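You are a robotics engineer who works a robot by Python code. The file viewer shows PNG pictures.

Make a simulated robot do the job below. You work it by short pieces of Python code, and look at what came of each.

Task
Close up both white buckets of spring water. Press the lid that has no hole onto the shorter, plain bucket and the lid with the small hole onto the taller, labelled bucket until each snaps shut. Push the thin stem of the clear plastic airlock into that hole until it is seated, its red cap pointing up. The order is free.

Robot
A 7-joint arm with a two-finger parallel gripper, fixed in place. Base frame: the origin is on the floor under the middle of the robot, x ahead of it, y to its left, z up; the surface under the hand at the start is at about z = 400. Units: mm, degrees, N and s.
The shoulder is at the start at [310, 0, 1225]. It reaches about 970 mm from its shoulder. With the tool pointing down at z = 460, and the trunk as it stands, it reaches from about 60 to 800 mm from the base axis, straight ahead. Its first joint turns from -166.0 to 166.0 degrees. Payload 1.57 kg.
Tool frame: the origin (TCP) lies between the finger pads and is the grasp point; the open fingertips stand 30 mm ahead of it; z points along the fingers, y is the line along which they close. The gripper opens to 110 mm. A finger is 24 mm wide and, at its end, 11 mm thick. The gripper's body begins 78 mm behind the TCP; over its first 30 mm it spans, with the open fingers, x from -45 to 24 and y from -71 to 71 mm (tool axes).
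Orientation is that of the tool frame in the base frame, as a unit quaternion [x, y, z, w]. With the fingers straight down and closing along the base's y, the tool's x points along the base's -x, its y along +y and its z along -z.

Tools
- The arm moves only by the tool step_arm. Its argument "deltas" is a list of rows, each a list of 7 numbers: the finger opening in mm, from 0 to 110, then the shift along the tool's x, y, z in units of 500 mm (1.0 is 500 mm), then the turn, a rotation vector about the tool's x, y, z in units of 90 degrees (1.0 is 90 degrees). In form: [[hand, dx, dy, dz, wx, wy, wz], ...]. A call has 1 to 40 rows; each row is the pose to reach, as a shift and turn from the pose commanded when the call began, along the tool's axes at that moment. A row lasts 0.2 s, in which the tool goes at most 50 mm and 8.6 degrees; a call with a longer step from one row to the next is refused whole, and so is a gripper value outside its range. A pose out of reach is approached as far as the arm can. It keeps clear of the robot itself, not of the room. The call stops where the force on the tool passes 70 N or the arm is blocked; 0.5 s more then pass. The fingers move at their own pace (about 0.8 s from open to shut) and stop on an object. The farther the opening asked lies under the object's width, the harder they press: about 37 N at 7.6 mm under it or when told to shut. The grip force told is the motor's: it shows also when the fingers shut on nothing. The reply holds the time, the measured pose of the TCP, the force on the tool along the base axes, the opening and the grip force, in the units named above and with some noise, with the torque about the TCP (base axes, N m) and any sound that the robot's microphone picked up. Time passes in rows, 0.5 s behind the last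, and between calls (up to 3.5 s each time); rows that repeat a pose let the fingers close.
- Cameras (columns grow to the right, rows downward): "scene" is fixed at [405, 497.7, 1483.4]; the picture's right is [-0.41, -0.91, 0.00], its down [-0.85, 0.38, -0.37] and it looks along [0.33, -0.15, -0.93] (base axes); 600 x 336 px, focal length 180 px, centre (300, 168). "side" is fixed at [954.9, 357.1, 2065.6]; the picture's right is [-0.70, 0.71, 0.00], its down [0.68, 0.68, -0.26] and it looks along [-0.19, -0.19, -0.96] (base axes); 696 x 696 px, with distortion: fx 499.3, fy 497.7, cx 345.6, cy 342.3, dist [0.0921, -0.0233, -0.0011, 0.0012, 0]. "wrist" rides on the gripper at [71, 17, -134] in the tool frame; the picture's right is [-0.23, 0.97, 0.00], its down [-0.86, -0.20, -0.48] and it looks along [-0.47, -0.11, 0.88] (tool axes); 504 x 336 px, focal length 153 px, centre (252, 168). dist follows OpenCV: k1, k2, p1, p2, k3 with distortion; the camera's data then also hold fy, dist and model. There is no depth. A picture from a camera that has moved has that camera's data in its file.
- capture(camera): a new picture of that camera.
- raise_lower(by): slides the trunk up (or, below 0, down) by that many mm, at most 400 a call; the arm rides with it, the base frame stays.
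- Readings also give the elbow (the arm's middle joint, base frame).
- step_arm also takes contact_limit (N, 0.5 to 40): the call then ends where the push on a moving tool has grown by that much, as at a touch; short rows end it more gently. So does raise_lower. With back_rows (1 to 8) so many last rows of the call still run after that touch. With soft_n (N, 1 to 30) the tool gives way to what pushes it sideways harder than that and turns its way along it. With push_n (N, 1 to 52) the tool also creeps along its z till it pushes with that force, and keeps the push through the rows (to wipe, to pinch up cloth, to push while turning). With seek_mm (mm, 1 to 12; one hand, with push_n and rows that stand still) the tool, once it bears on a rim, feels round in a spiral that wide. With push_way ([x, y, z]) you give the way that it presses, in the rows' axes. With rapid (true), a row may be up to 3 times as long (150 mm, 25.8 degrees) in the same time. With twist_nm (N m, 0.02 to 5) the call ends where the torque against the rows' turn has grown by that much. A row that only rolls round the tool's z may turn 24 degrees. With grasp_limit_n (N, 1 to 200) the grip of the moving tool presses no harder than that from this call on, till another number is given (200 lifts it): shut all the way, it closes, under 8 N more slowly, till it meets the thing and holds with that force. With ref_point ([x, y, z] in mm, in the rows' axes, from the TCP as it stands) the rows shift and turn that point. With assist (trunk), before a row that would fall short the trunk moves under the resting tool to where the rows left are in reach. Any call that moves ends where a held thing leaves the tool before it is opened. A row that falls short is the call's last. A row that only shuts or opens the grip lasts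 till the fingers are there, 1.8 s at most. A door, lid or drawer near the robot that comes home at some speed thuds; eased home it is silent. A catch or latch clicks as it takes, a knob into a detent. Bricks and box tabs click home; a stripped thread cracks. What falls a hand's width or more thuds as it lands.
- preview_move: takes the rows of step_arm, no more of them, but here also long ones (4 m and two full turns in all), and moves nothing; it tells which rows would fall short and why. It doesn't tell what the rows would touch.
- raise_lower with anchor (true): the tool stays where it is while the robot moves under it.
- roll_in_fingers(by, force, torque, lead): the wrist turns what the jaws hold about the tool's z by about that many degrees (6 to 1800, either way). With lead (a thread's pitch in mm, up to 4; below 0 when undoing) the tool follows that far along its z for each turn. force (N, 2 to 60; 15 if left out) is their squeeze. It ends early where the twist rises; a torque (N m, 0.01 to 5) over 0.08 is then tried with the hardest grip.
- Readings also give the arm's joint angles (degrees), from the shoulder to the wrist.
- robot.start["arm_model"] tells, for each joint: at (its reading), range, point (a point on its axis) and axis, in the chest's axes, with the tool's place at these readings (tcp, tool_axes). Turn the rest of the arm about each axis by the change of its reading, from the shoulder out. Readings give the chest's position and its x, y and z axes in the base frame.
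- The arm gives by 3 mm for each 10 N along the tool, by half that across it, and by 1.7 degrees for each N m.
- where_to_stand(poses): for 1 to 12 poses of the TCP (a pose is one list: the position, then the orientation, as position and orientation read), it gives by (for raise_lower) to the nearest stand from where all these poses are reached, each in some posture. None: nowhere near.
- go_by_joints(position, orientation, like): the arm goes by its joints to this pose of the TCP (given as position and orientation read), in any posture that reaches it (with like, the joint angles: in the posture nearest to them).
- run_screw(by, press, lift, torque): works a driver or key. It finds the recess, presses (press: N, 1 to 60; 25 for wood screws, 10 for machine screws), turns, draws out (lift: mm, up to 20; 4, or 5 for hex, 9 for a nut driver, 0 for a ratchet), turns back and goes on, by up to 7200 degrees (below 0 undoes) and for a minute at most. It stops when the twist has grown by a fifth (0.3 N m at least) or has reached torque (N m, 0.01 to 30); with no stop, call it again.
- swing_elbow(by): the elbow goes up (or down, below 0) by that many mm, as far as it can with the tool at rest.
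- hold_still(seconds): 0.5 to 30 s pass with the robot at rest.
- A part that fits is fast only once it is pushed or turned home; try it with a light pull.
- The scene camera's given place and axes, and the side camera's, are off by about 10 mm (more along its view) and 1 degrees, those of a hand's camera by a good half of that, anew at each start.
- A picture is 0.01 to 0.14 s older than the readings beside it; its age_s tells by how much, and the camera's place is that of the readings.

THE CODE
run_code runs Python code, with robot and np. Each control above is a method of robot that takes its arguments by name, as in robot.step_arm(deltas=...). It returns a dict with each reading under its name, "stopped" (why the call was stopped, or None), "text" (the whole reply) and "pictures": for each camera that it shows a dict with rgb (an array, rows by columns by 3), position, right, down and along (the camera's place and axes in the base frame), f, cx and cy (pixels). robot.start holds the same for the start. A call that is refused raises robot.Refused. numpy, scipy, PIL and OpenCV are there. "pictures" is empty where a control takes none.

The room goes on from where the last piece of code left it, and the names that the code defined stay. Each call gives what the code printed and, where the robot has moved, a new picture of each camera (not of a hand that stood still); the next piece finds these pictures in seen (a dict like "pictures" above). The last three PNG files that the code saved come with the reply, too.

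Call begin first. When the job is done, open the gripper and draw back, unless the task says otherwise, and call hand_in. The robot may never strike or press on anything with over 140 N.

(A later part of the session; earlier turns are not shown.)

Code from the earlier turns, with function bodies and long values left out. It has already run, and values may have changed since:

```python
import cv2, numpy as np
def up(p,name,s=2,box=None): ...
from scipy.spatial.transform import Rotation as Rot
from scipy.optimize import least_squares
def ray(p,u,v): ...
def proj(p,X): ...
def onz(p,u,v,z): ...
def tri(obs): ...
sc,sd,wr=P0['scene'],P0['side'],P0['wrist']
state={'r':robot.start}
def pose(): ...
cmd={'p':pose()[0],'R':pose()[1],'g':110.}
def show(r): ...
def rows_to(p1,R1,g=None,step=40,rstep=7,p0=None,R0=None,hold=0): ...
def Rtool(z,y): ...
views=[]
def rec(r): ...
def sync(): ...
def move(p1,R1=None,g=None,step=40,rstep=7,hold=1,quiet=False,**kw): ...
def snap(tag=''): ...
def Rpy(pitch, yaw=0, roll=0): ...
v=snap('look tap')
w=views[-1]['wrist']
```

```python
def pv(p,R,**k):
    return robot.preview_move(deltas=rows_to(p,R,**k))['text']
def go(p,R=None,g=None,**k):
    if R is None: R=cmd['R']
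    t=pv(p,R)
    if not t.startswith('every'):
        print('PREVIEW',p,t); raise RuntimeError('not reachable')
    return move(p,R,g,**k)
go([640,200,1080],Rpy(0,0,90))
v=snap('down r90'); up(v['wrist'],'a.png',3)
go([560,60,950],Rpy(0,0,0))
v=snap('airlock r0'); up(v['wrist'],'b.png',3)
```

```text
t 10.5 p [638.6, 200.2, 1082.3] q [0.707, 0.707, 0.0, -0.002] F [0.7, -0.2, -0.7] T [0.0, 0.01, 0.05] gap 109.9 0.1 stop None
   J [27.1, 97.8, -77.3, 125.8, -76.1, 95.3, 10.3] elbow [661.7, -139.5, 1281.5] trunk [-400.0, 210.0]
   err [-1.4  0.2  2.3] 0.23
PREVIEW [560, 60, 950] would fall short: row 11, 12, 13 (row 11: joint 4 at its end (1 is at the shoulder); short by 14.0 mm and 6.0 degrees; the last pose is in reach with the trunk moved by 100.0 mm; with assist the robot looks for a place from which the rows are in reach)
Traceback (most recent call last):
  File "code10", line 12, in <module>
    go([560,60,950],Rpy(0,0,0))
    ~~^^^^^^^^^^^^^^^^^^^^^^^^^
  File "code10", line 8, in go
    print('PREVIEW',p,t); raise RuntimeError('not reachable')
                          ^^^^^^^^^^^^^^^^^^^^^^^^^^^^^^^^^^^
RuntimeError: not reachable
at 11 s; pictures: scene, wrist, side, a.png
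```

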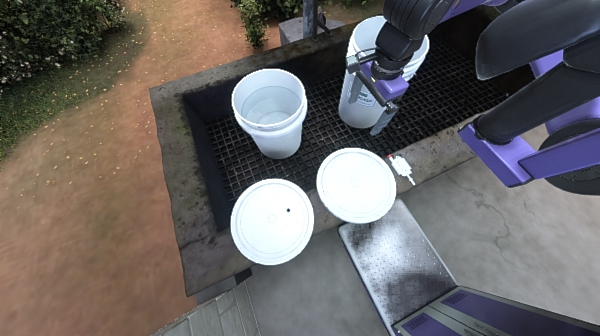

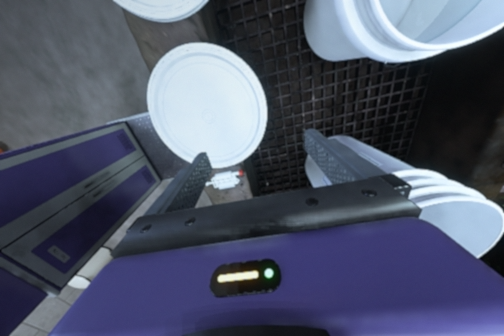

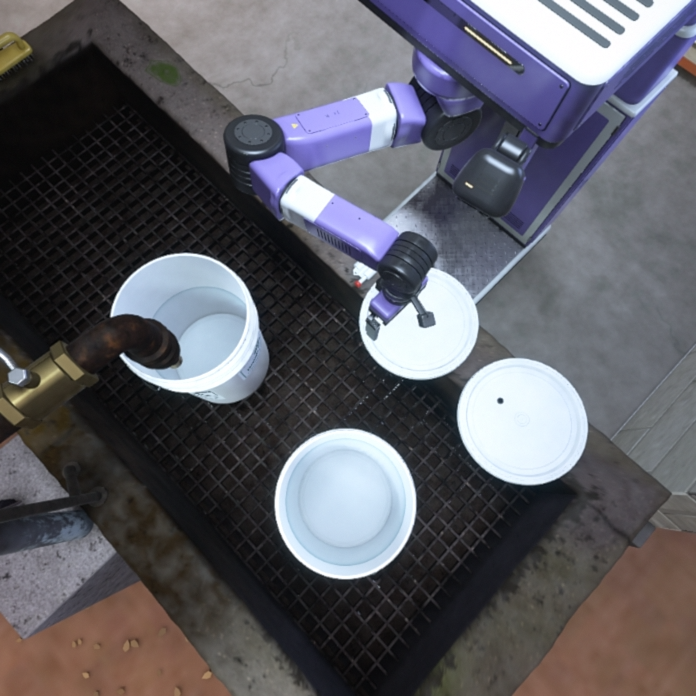

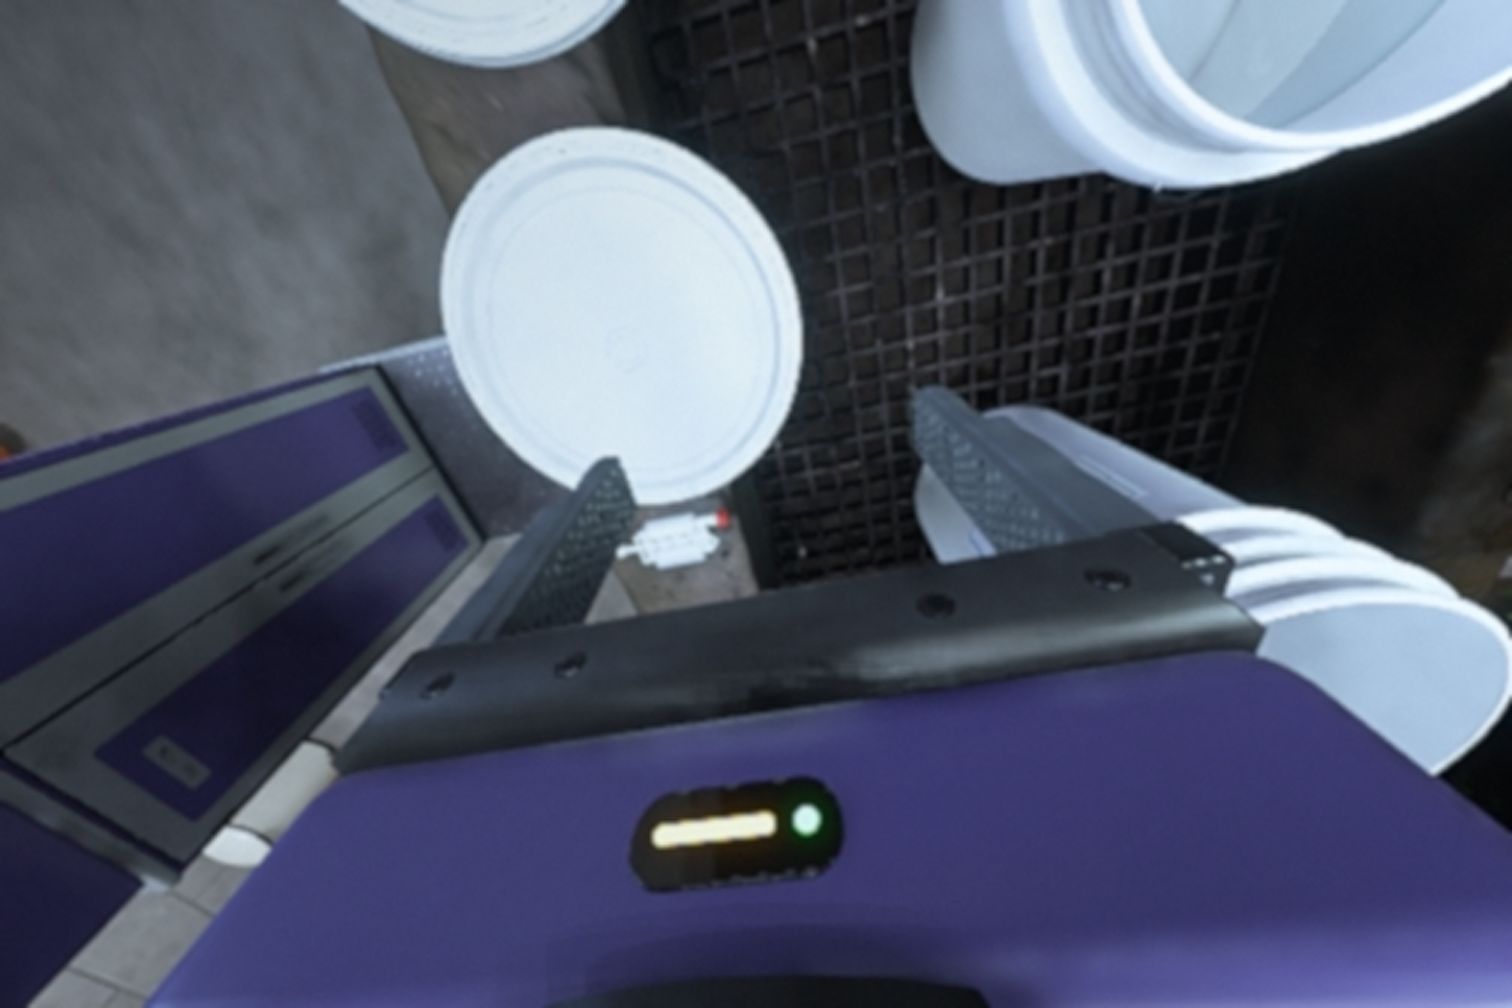

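```python
AM=robot.start['arm_model']
def fk(q,chest=None):
    if chest is None: chest=np.array(state['r']['chest position'])
    T=np.eye(4); pts=[]
    for i in range(7):
        a=np.array(AM['axis'][i]);a=a/np.linalg.norm(a);p=np.array(AM['point'][i])
        pts.append(T[:3,:3]@p+T[:3,3]+chest)
        Ri=Rot.from_rotvec(a*np.radians(q[i]-AM['at'][i])).as_matrix()
        Ti=np.eye(4);Ti[:3,:3]=Ri;Ti[:3,3]=p-Ri@p
        T=T@Ti
    tcp=T[:3,:3]@np.array(AM['tcp'])+T[:3,3]+chest
    R=T[:3,:3]@np.array(AM['tool_axes']).T
    return tcp,Rot.from_matrix(R),np.array(pts)
t,R,pts=fk(state['r']['joint angles']);print(t,R.as_quat(),pts.round())
r=rec(robot.raise_lower(by=150,anchor=True));show(r)
go([560,380,1000],Rpy(0,0,90))
v=snap('mid r90'); up(v['wrist'],'a.png',3)
go([540,560,920],Rpy(0,0,90))
v=snap('H r90'); up(v['wrist'],'b.png',3)
go([560,560,920],Rpy(0,0,0))
v=snap('H r0'); up(v['wrist'],'c.png',3)
```

```text
[ 638.19841979  199.523039   1084.45745014] [ 0.70737066  0.70683806  0.00106628 -0.00236064] [[ 310.   -0. 1325.]
 [ 310.   -0. 1225.]
 [ 411.  -52. 1241.]
 [ 662. -139. 1285.]
 [ 680.  -27. 1305.]
 [ 639.  198. 1327.]
 [ 639.  199. 1257.]]
t 13.5 p [638.9, 199.1, 1081.0] q [0.708, 0.706, 0.001, -0.002] F [0.0, -1.0, 0.0] T [-0.03, -0.01, 0.05] gap 109.9 0.0 stop None
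   J [27.3, 86.2, -96.0, 127.7, -96.7, 87.5, 10.9] elbow [664.5, -141.3, 1343.7] trunk [-550.0, 60.0]
t 15.3 p [560.9, 379.5, 1000.7] q [0.708, 0.706, -0.001, -0.002] F [0.2, 0.3, 0.4] T [0.03, -0.02, 0.01] gap 109.9 0.1 stop None
   J [-3.7, 77.9, -100.7, 111.1, -105.1, 84.4, 26.8] elbow [675.9, 61.6, 1289.6] trunk [-550.0, 60.0]
   err [ 0.9 -0.5  0.7] 0.3
t 16.7 p [539.7, 559.4, 919.5] q [0.708, 0.706, -0.002, -0.002] F [-0.3, 0.1, -1.0] T [0.03, 0.01, 0.01] gap 109.9 0.1 stop None
   J [-33.7, 72.1, -97.5, 68.7, -104.2, 76.8, 15.3] elbow [589.8, 233.1, 1252.0] trunk [-550.0, 60.0]
   err [-0.3 -0.6 -0.5] 0.36
t 19.9 p [557.9, 561.8, 920.5] q [-0.001, 1.0, 0.0, 0.0] F [0.3, -0.8, 0.4] T [0.01, 0.04, -0.01] gap 109.9 0.1 stop None
   J [-34.3, 75.6, -102.5, 65.8, -98.5, 72.9, -77.1] elbow [594.8, 234.6, 1271.3] trunk [-550.0, 60.0]
   err [-2.1  1.8  0.5] 0.11
at 20 s; pictures: scene, wrist, side, a.png, b.png, c.png
```

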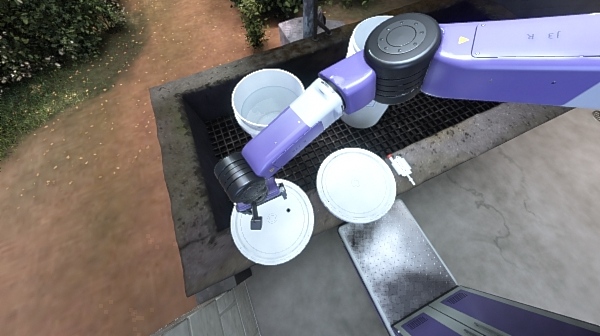

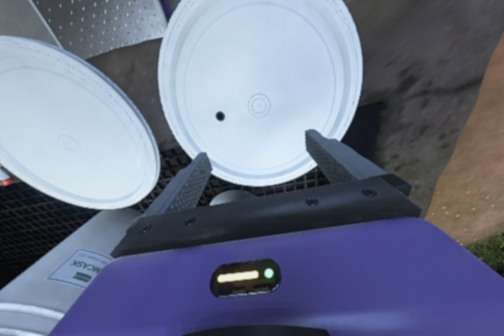

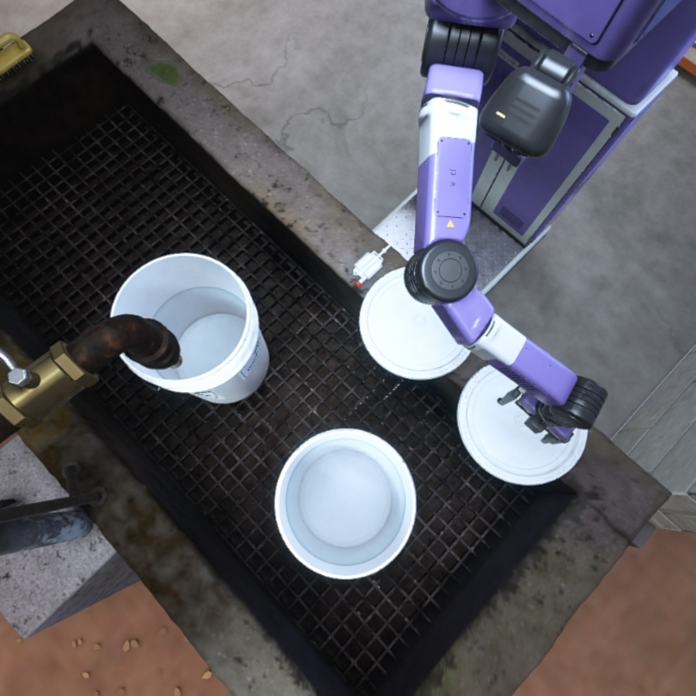

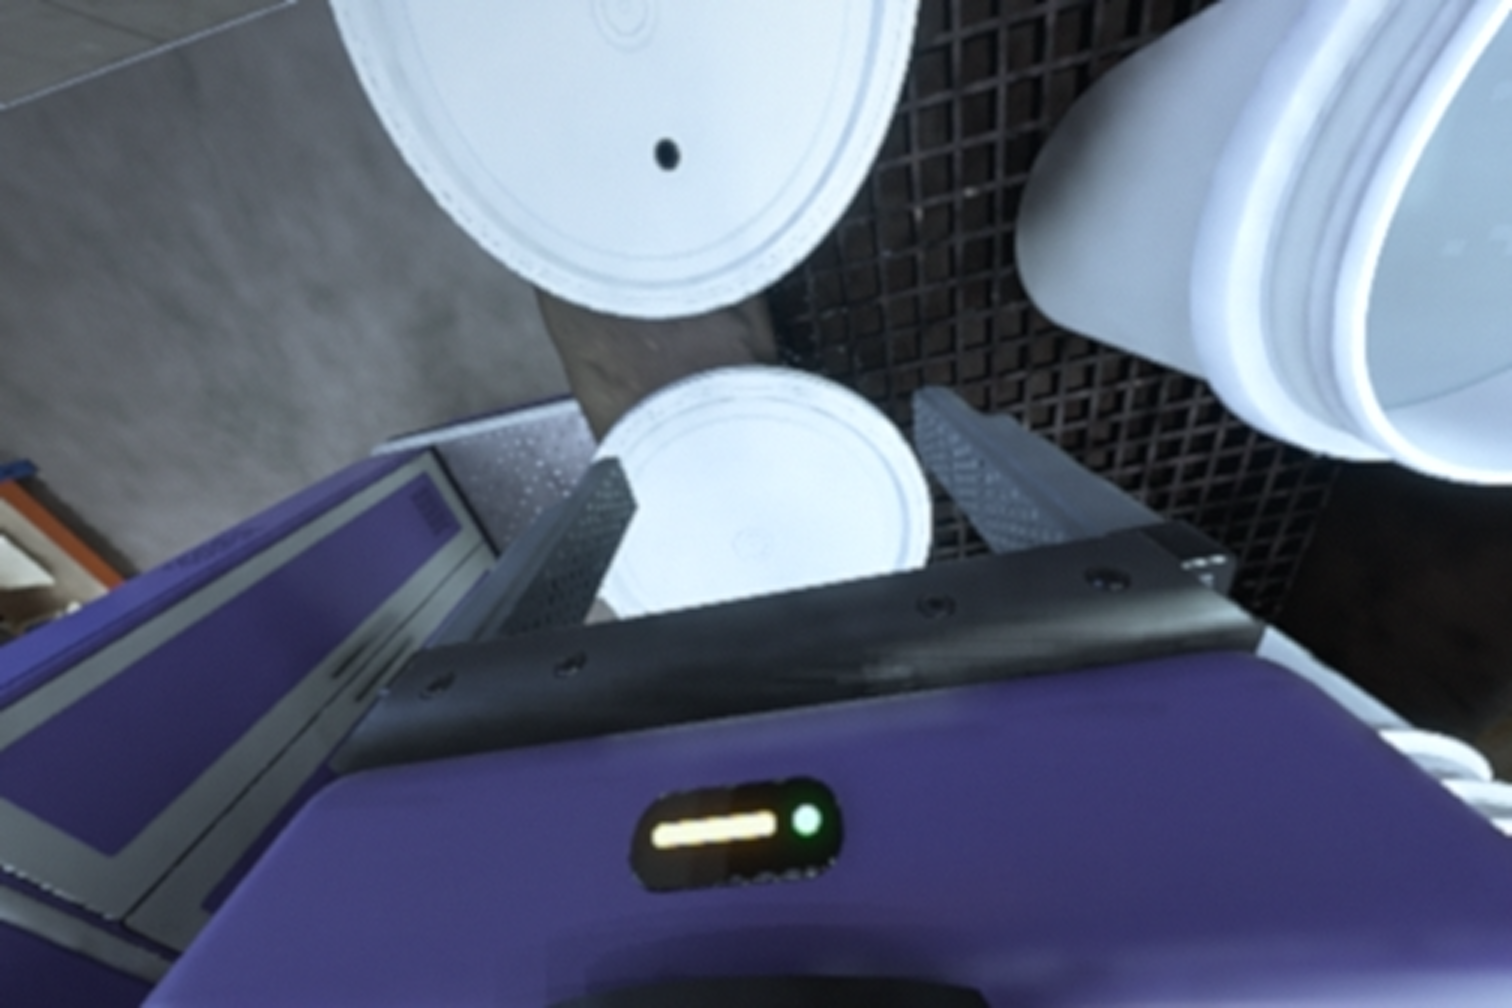

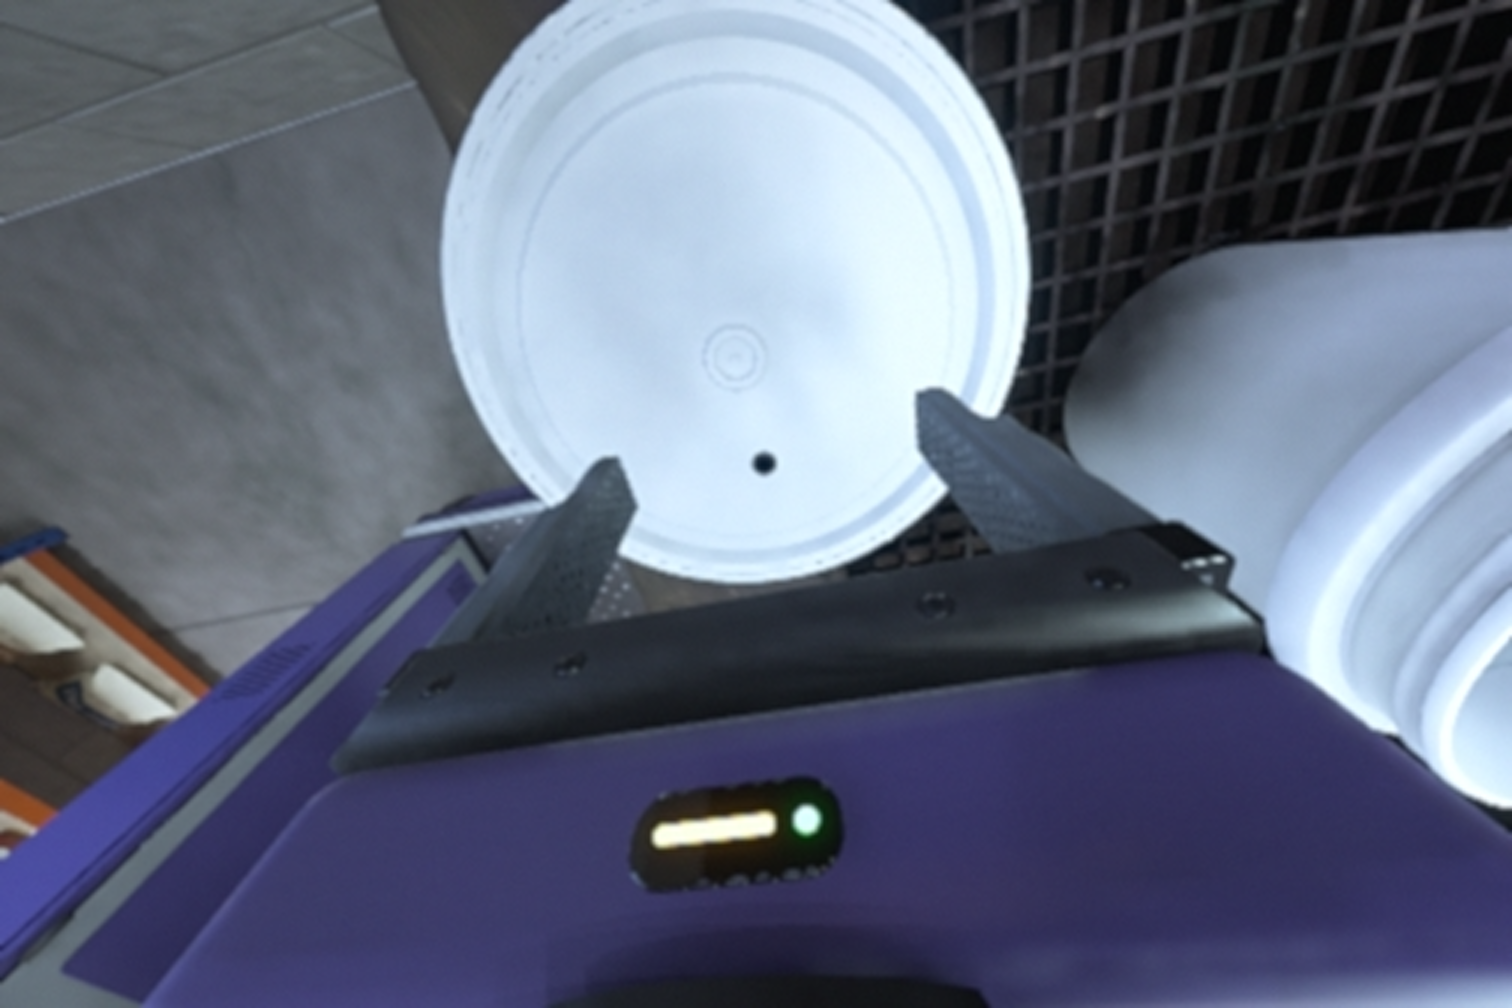

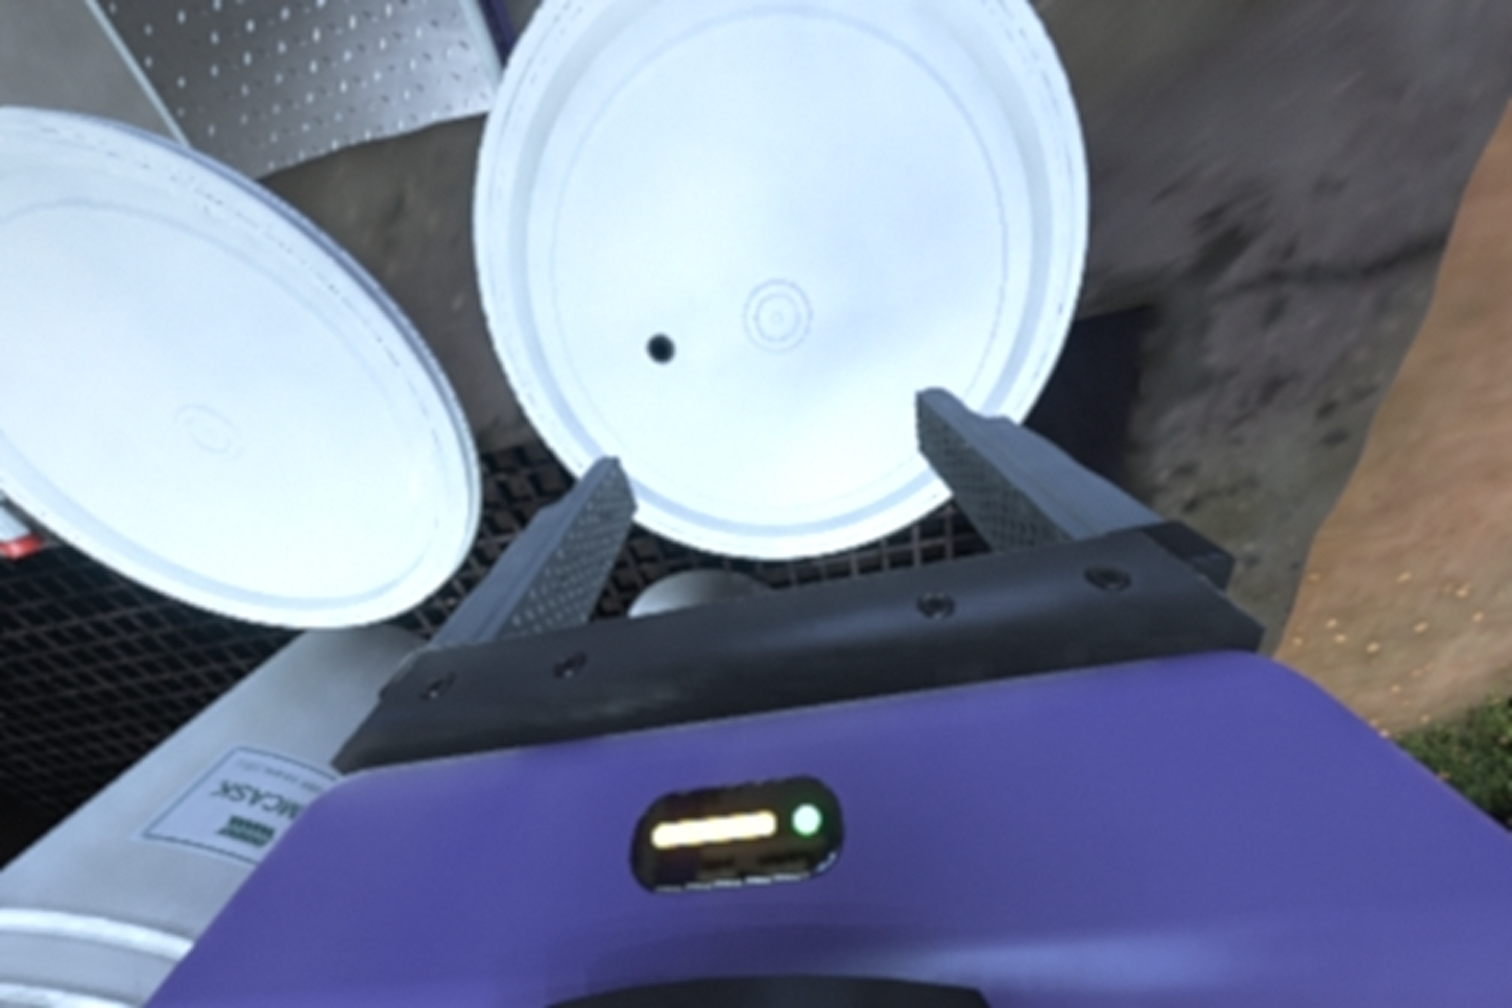

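```python
go([520,500,880],Rpy(0,0,-80))
v=snap('H r-80'); up(v['wrist'],'a.png',3)
go([520,500,900],Rpy(0,0,60))
v=snap('H r60')
go([500,480,880],Rpy(0,0,180-1e-3))
v=snap('H r180'); up(v['wrist'],'b.png',3)
go([510,480,880],Rpy(40,90,180-1e-3))
v=snap('H tilt'); up(v['wrist'],'c.png',3)
```

```text
t 22.6 p [519.0, 500.2, 881.2] q [-0.644, 0.765, -0.001, 0.001] F [0.3, 0.0, -0.6] T [-0.02, -0.01, 0.04] gap 109.9 0.1 stop None
   J [-28.5, 75.6, -111.8, 81.4, -102.2, 67.0, -144.8] elbow [614.7, 206.8, 1267.2] trunk [-550.0, 60.0]
   err [-1.   0.2  1.2] 0.24
t 27.2 p [519.4, 499.9, 900.3] q [0.5, 0.866, -0.002, 0.002] F [-0.8, -0.4, -0.4] T [-0.01, -0.01, 0.02] gap 109.9 0.1 stop None
   J [-25.0, 67.5, -99.2, 83.6, -111.6, 79.2, -7.6] elbow [612.8, 183.0, 1224.6] trunk [-550.0, 60.0]
   err [-0.6 -0.1  0.3] 0.32
t 31.1 p [497.3, 479.9, 881.5] q [1.0, 0.0, 0.002, -0.001] F [0.8, 0.4, 0.3] T [0.0, -0.01, 0.03] gap 109.9 0.0 stop None
   J [-21.8, 50.6, -85.2, 88.4, -129.8, 92.6, 107.6] elbow [568.1, 144.1, 1134.9] trunk [-550.0, 60.0]
   err [-2.7 -0.1  1.5] 0.26
t 34.3 p [507.1, 479.4, 882.2] q [0.664, 0.665, 0.244, -0.24] F [0.3, 0.6, 1.2] T [0.01, 0.03, 0.0] gap 109.9 0.1 stop None
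   J [-0.9, 64.7, -120.7, 108.1, -156.6, 41.2, 49.9] elbow [645.4, 37.3, 1193.9] trunk [-550.0, 60.0]
   err [-2.9 -0.6  2.2] 0.33
at 34 s; pictures: scene, wrist, side, a.png, b.png, c.png
```

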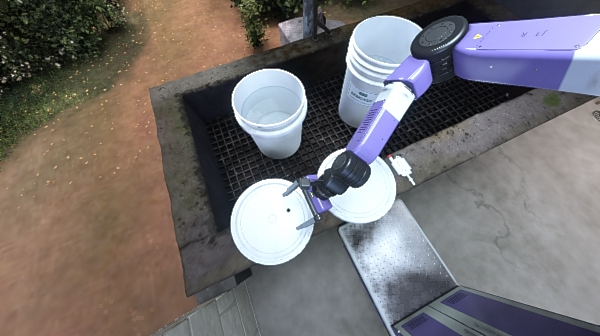

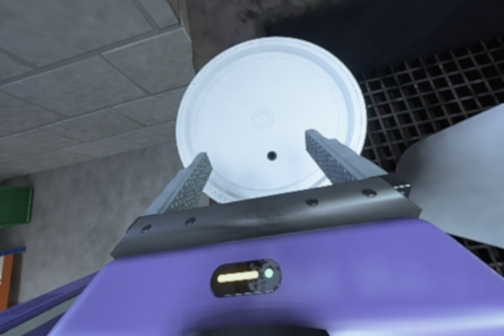

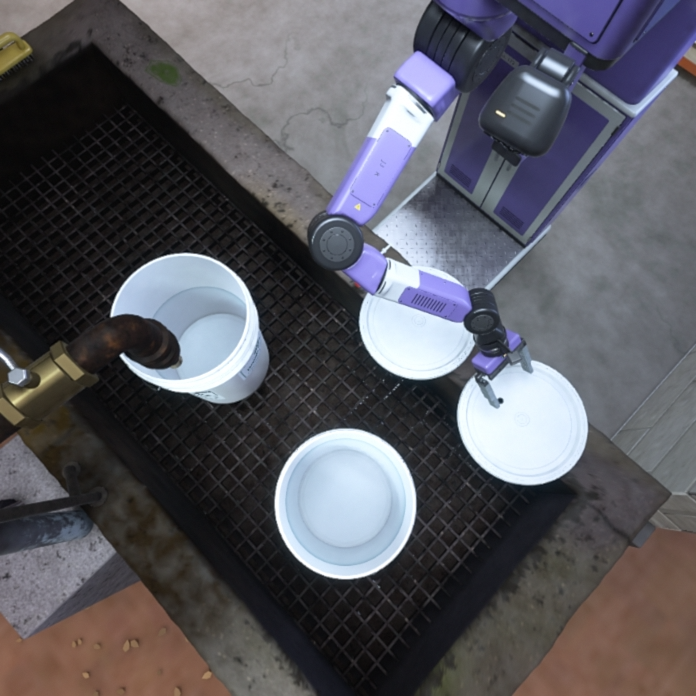

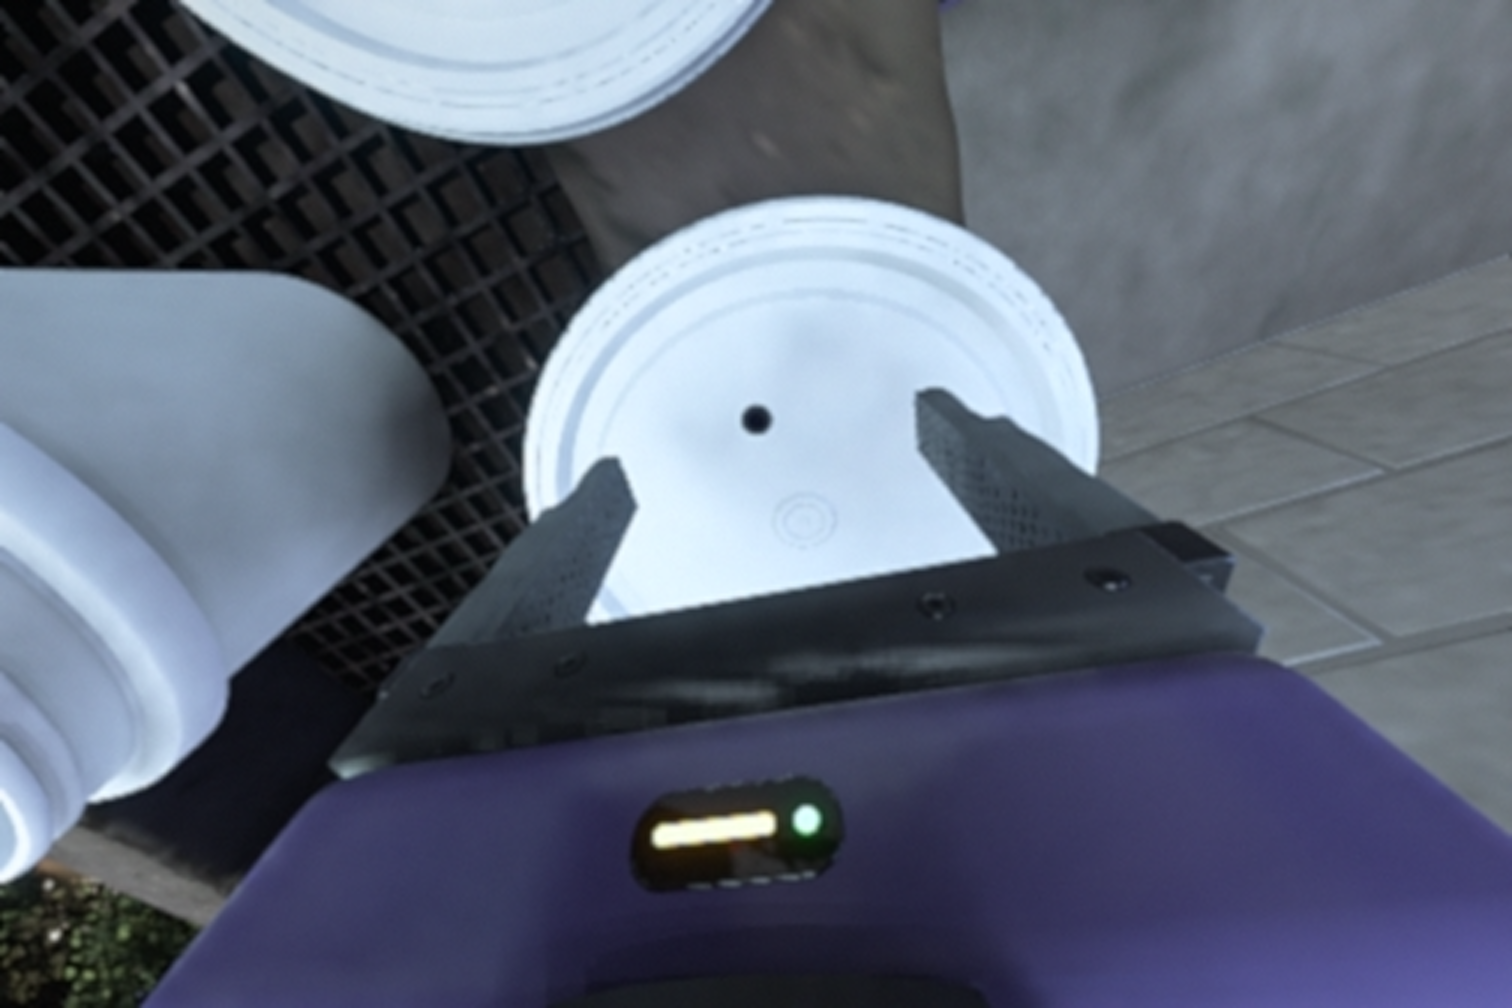

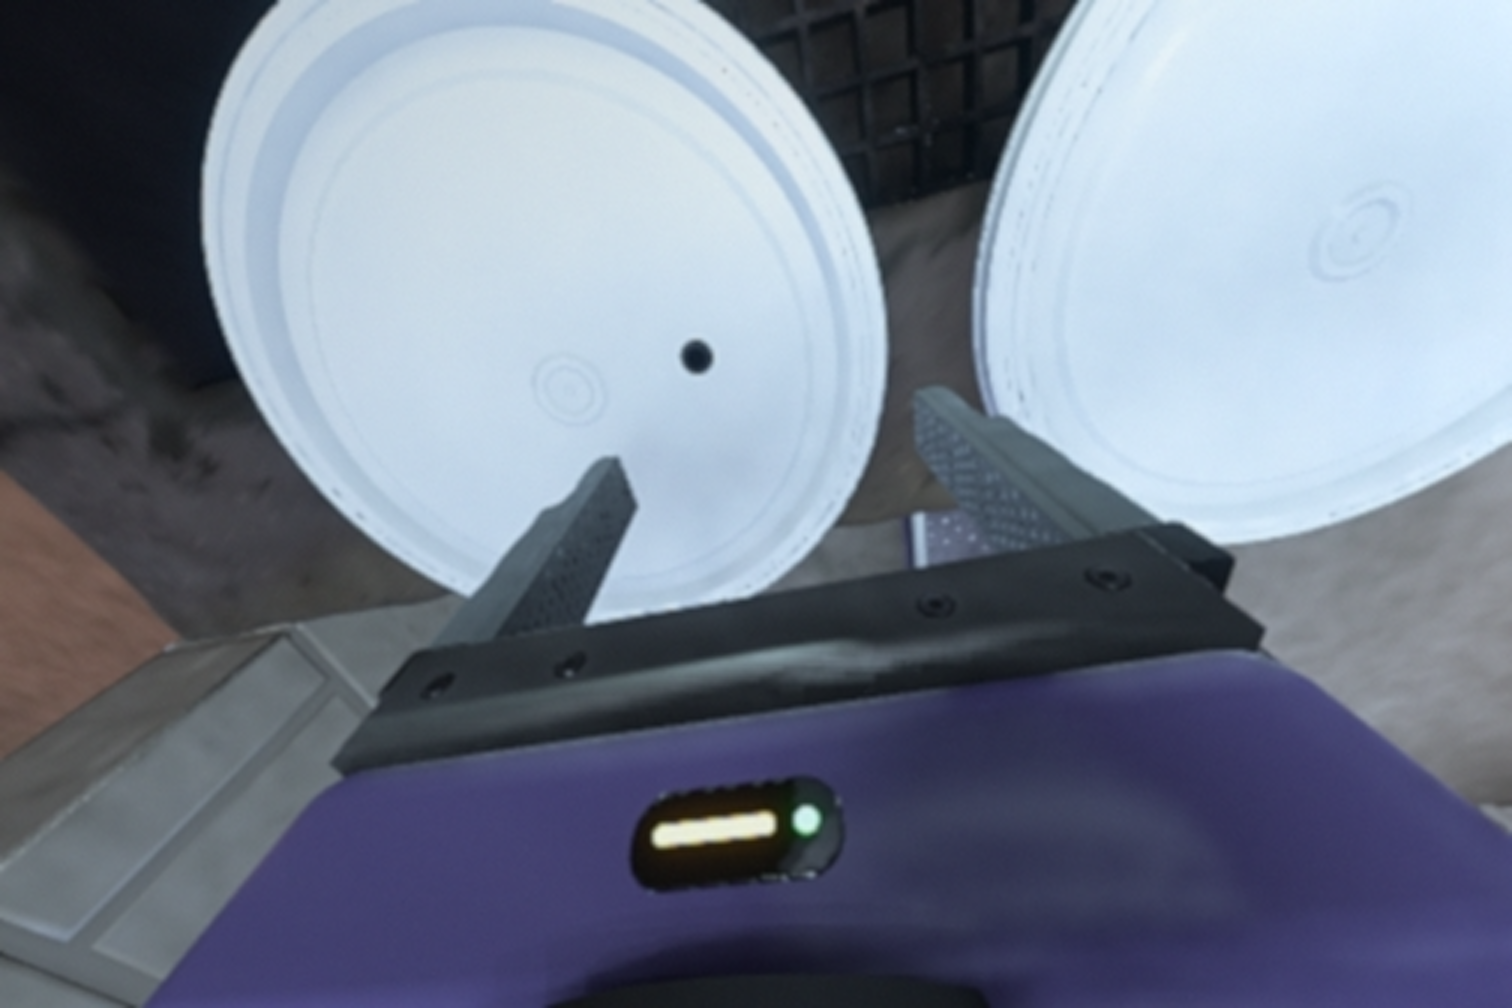

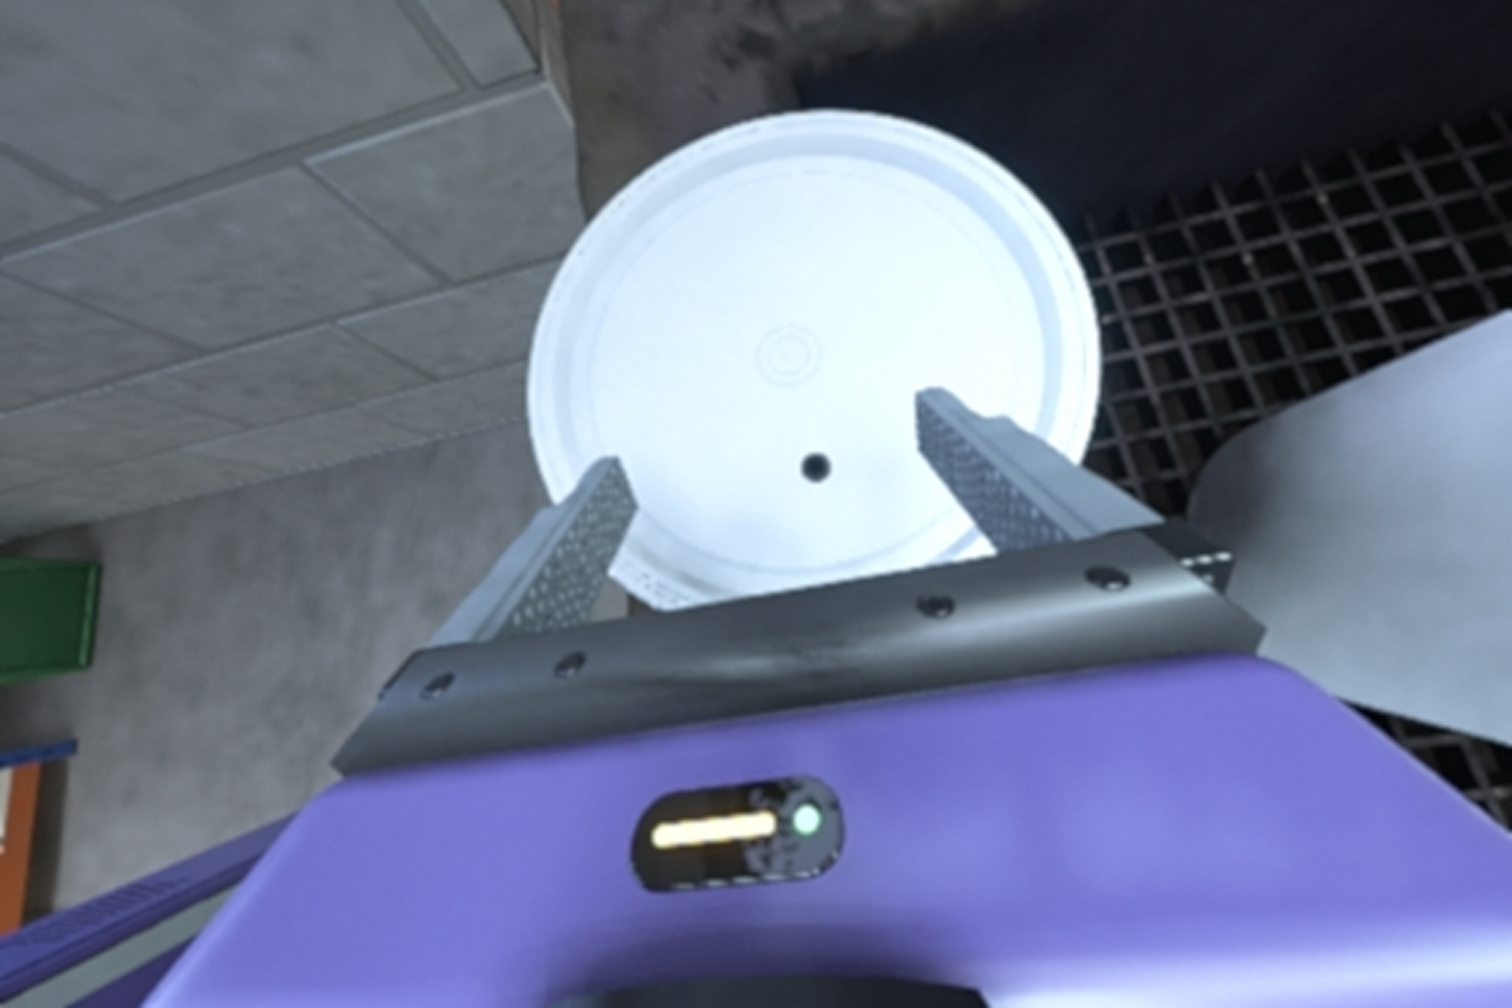

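```python
print([ (i,v['tag']) for i,v in enumerate(views)])
def dark_centroid(p,u,v,r=8):
    im=p['rgb'].astype(float).mean(2); u0,v0=int(u),int(v)
    w=im[v0-r:v0+r+1,u0-r:u0+r+1]
    bg=np.median(np.r_[w[0],w[-1],w[:,0],w[:,-1]])
    m=np.clip(bg-w-20,0,None); yy,xx=np.mgrid[-r:r+1,-r:r+1]
    return (u0+0.5+(m*xx).sum()/m.sum(), v0+0.5+(m*yy).sum()/m.sum())
hole3={0:(1010,111),5:(667,154),6:(764,463),7:(660,348),8:(756,419),10:(697,356),11:(815,467)}
Hc3={0:(1084,86),5:(625,6),6:(734,357),7:(777,316),8:(805,520),10:(569,389),11:(788,355)}
Pc3={0:(714,175),3:(116,790),4:(625,349),5:(752,544),7:(209,430),10:(1359,231)}
cap3={0:(560,267),2:(84,947),4:(723,518)}
X=tri([(views[i]['wrist'],a/3,b/3) for i,(a,b) in hole3.items()]);print(X)
u=proj(views[9]['wrist'],X[0])[0];hole3[9]=tuple(u*3)
obs={'hole':{i:dark_centroid(views[i]['wrist'],a/3,b/3) for i,(a,b) in hole3.items()},
 'Hc':{i:(a/3,b/3) for i,(a,b) in Hc3.items()},'Pc':{i:(a/3,b/3) for i,(a,b) in Pc3.items()},'cap':{i:(a/3,b/3) for i,(a,b) in cap3.items()}}
def corr(p,c):
    M=np.c_[p['right'],p['down'],p['along']]
    U,_,Vt=np.linalg.svd(M);M=U@Vt
    M2=M@Rot.from_rotvec(c[3:6],degrees=True).as_matrix()
    q=dict(p);q['position']=np.array(p['position'])+M@c[:3];q['right'],q['down'],q['along']=M2.T
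    if len(c)>6:
        q['f']=p['f']*(1+c[6]/100)
        if 'fy' in p:q['fy']=p['fy']*(1+c[6]/100)
    return q
names=list(obs)
def res(x):
    c=x[:6];out=[]
    for k,n in enumerate(names):
        for i,uv in obs[n].items():
            out+=list((proj(corr(views[i]['wrist'],c),x[6+3*k:9+3*k])[0]-uv)/(0.4 if n=='hole' else 0.7))
    return np.r_[out,c[:3]/6,c[3:]/0.6]
x0=np.r_[np.zeros(6),[525,503,787],[523,570,787],[511,211,780],[552,17,772]]
s=least_squares(res,x0);print(s.x[:6].round(2),s.x[6:].reshape(-1,3).round(1));print(s.fun.round(1))
print(np.sqrt(np.diag(np.linalg.inv(s.jac.T@s.jac))).round(2))
cw=s.x[:6].copy()
```

```text
[(0, 'start'), (1, 'tilt50'), (2, 'tilt60r90'), (3, 'look tap'), (4, 'down r90'), (5, 'mid r90'), (6, 'H r90'), (7, 'H r0'), (8, 'H r-80'), (9, 'H r60'), (10, 'H r180'), (11, 'H tilt')]
(array([528.2, 510.8, 778. ]), [array([-3.9,  4.3]), array([-2.4,  4.1]), array([-2.1,  0. ]), array([0.9, 3.7]), array([-2.4,  5.9]), array([-5.2,  4.6]), array([-3.1,  2.5])])
[-4.53  4.32  3.85 -0.46  0.01 -0.56] [[527.6 506.5 785.6]
 [525.  574.2 784. ]
 [514.4 214.6 782.7]
 [556.8  23.2 779.2]]
[-0.1 -0.9  0.5 -0.1  1.1 -0.4 -0.4 -1.  -0.9  0.9  0.3 -0.7 -0.6 -0.4
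 -1.2  0.1 -0.5  0.9  0.  -0.1  1.  -0.2  0.  -0.7 -0.3  0.9  0.5  1.1
 -0.1  0.1  0.1  0.4 -0.1  0.4  0.7  0.3  0.6 -0.   0.5  0.4  0.2  0.9
 -0.2 -0.2 -0.   0.3  0.8 -0.6 -0.8  0.7  0.6 -0.8  0.  -0.9]
[0.65 0.72 0.85 0.13 0.13 0.08 0.25 0.27 1.11 0.47 0.67 1.67 0.73 1.02
 1.71 2.37 4.66 9.39]
at 34 s; pictures: none, as the robot has not moved
```

```python
go([520,330,920],Rpy(0,0,90))
v=snap('P r90')
go([530,200,880],Rpy(0,0,0))
v=snap('P r0'); up(v['wrist'],'a.png',3)
go([530,30,860],Rpy(0,0,0))
v=snap('A r0'); up(v['wrist'],'b.png',3)
go([500,10,850],Rpy(0,0,90))
v=snap('A r90'); up(v['wrist'],'c.png',3)
```

```text
t 35.8 p [519.9, 330.6, 923.3] q [0.706, 0.709, -0.001, -0.002] F [0.1, 0.5, 0.9] T [0.0, -0.05, -0.01] gap 109.9 0.0 stop None
   J [-8.0, 87.8, -123.9, 116.8, -109.0, 61.1, 40.2] elbow [680.3, 81.3, 1340.5] trunk [-550.0, 60.0]
   err [-0.1  0.6  3.3] 0.35
t 38.8 p [528.9, 198.8, 880.4] q [-0.001, 1.0, 0.0, -0.003] F [-0.8, 0.4, 0.0] T [-0.01, -0.02, -0.02] gap 109.9 0.1 stop None
   J [8.3, 86.2, -135.9, 127.6, -124.9, 58.1, -49.0] elbow [688.5, -27.2, 1321.1] trunk [-550.0, 60.0]
   err [-1.1 -1.2  0.4] 0.36
t 40.5 p [528.4, 30.4, 862.0] q [0.001, 1.0, -0.001, -0.001] F [-0.4, -0.3, 0.2] T [0.0, -0.03, 0.0] gap 109.9 0.1 stop None
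   J [47.0, 80.4, -143.9, 135.0, -139.5, 63.6, -74.7] elbow [578.1, -257.5, 1279.9] trunk [-550.0, 60.0]
   err [-1.6  0.4  2. ] 0.2
t 44.1 p [499.2, 8.5, 850.5] q [0.707, 0.708, 0.001, -0.001] F [0.0, -0.2, 0.2] T [0.03, -0.05, 0.0] gap 109.9 0.1 stop None
   J [78.9, 60.9, -141.0, 136.8, -146.4, 83.5, -14.6] elbow [394.8, -307.0, 1166.6] trunk [-550.0, 60.0]
   err [-0.8 -1.5  0.5] 0.18
at 44 s; pictures: scene, wrist, side, a.png, b.png, c.png
```

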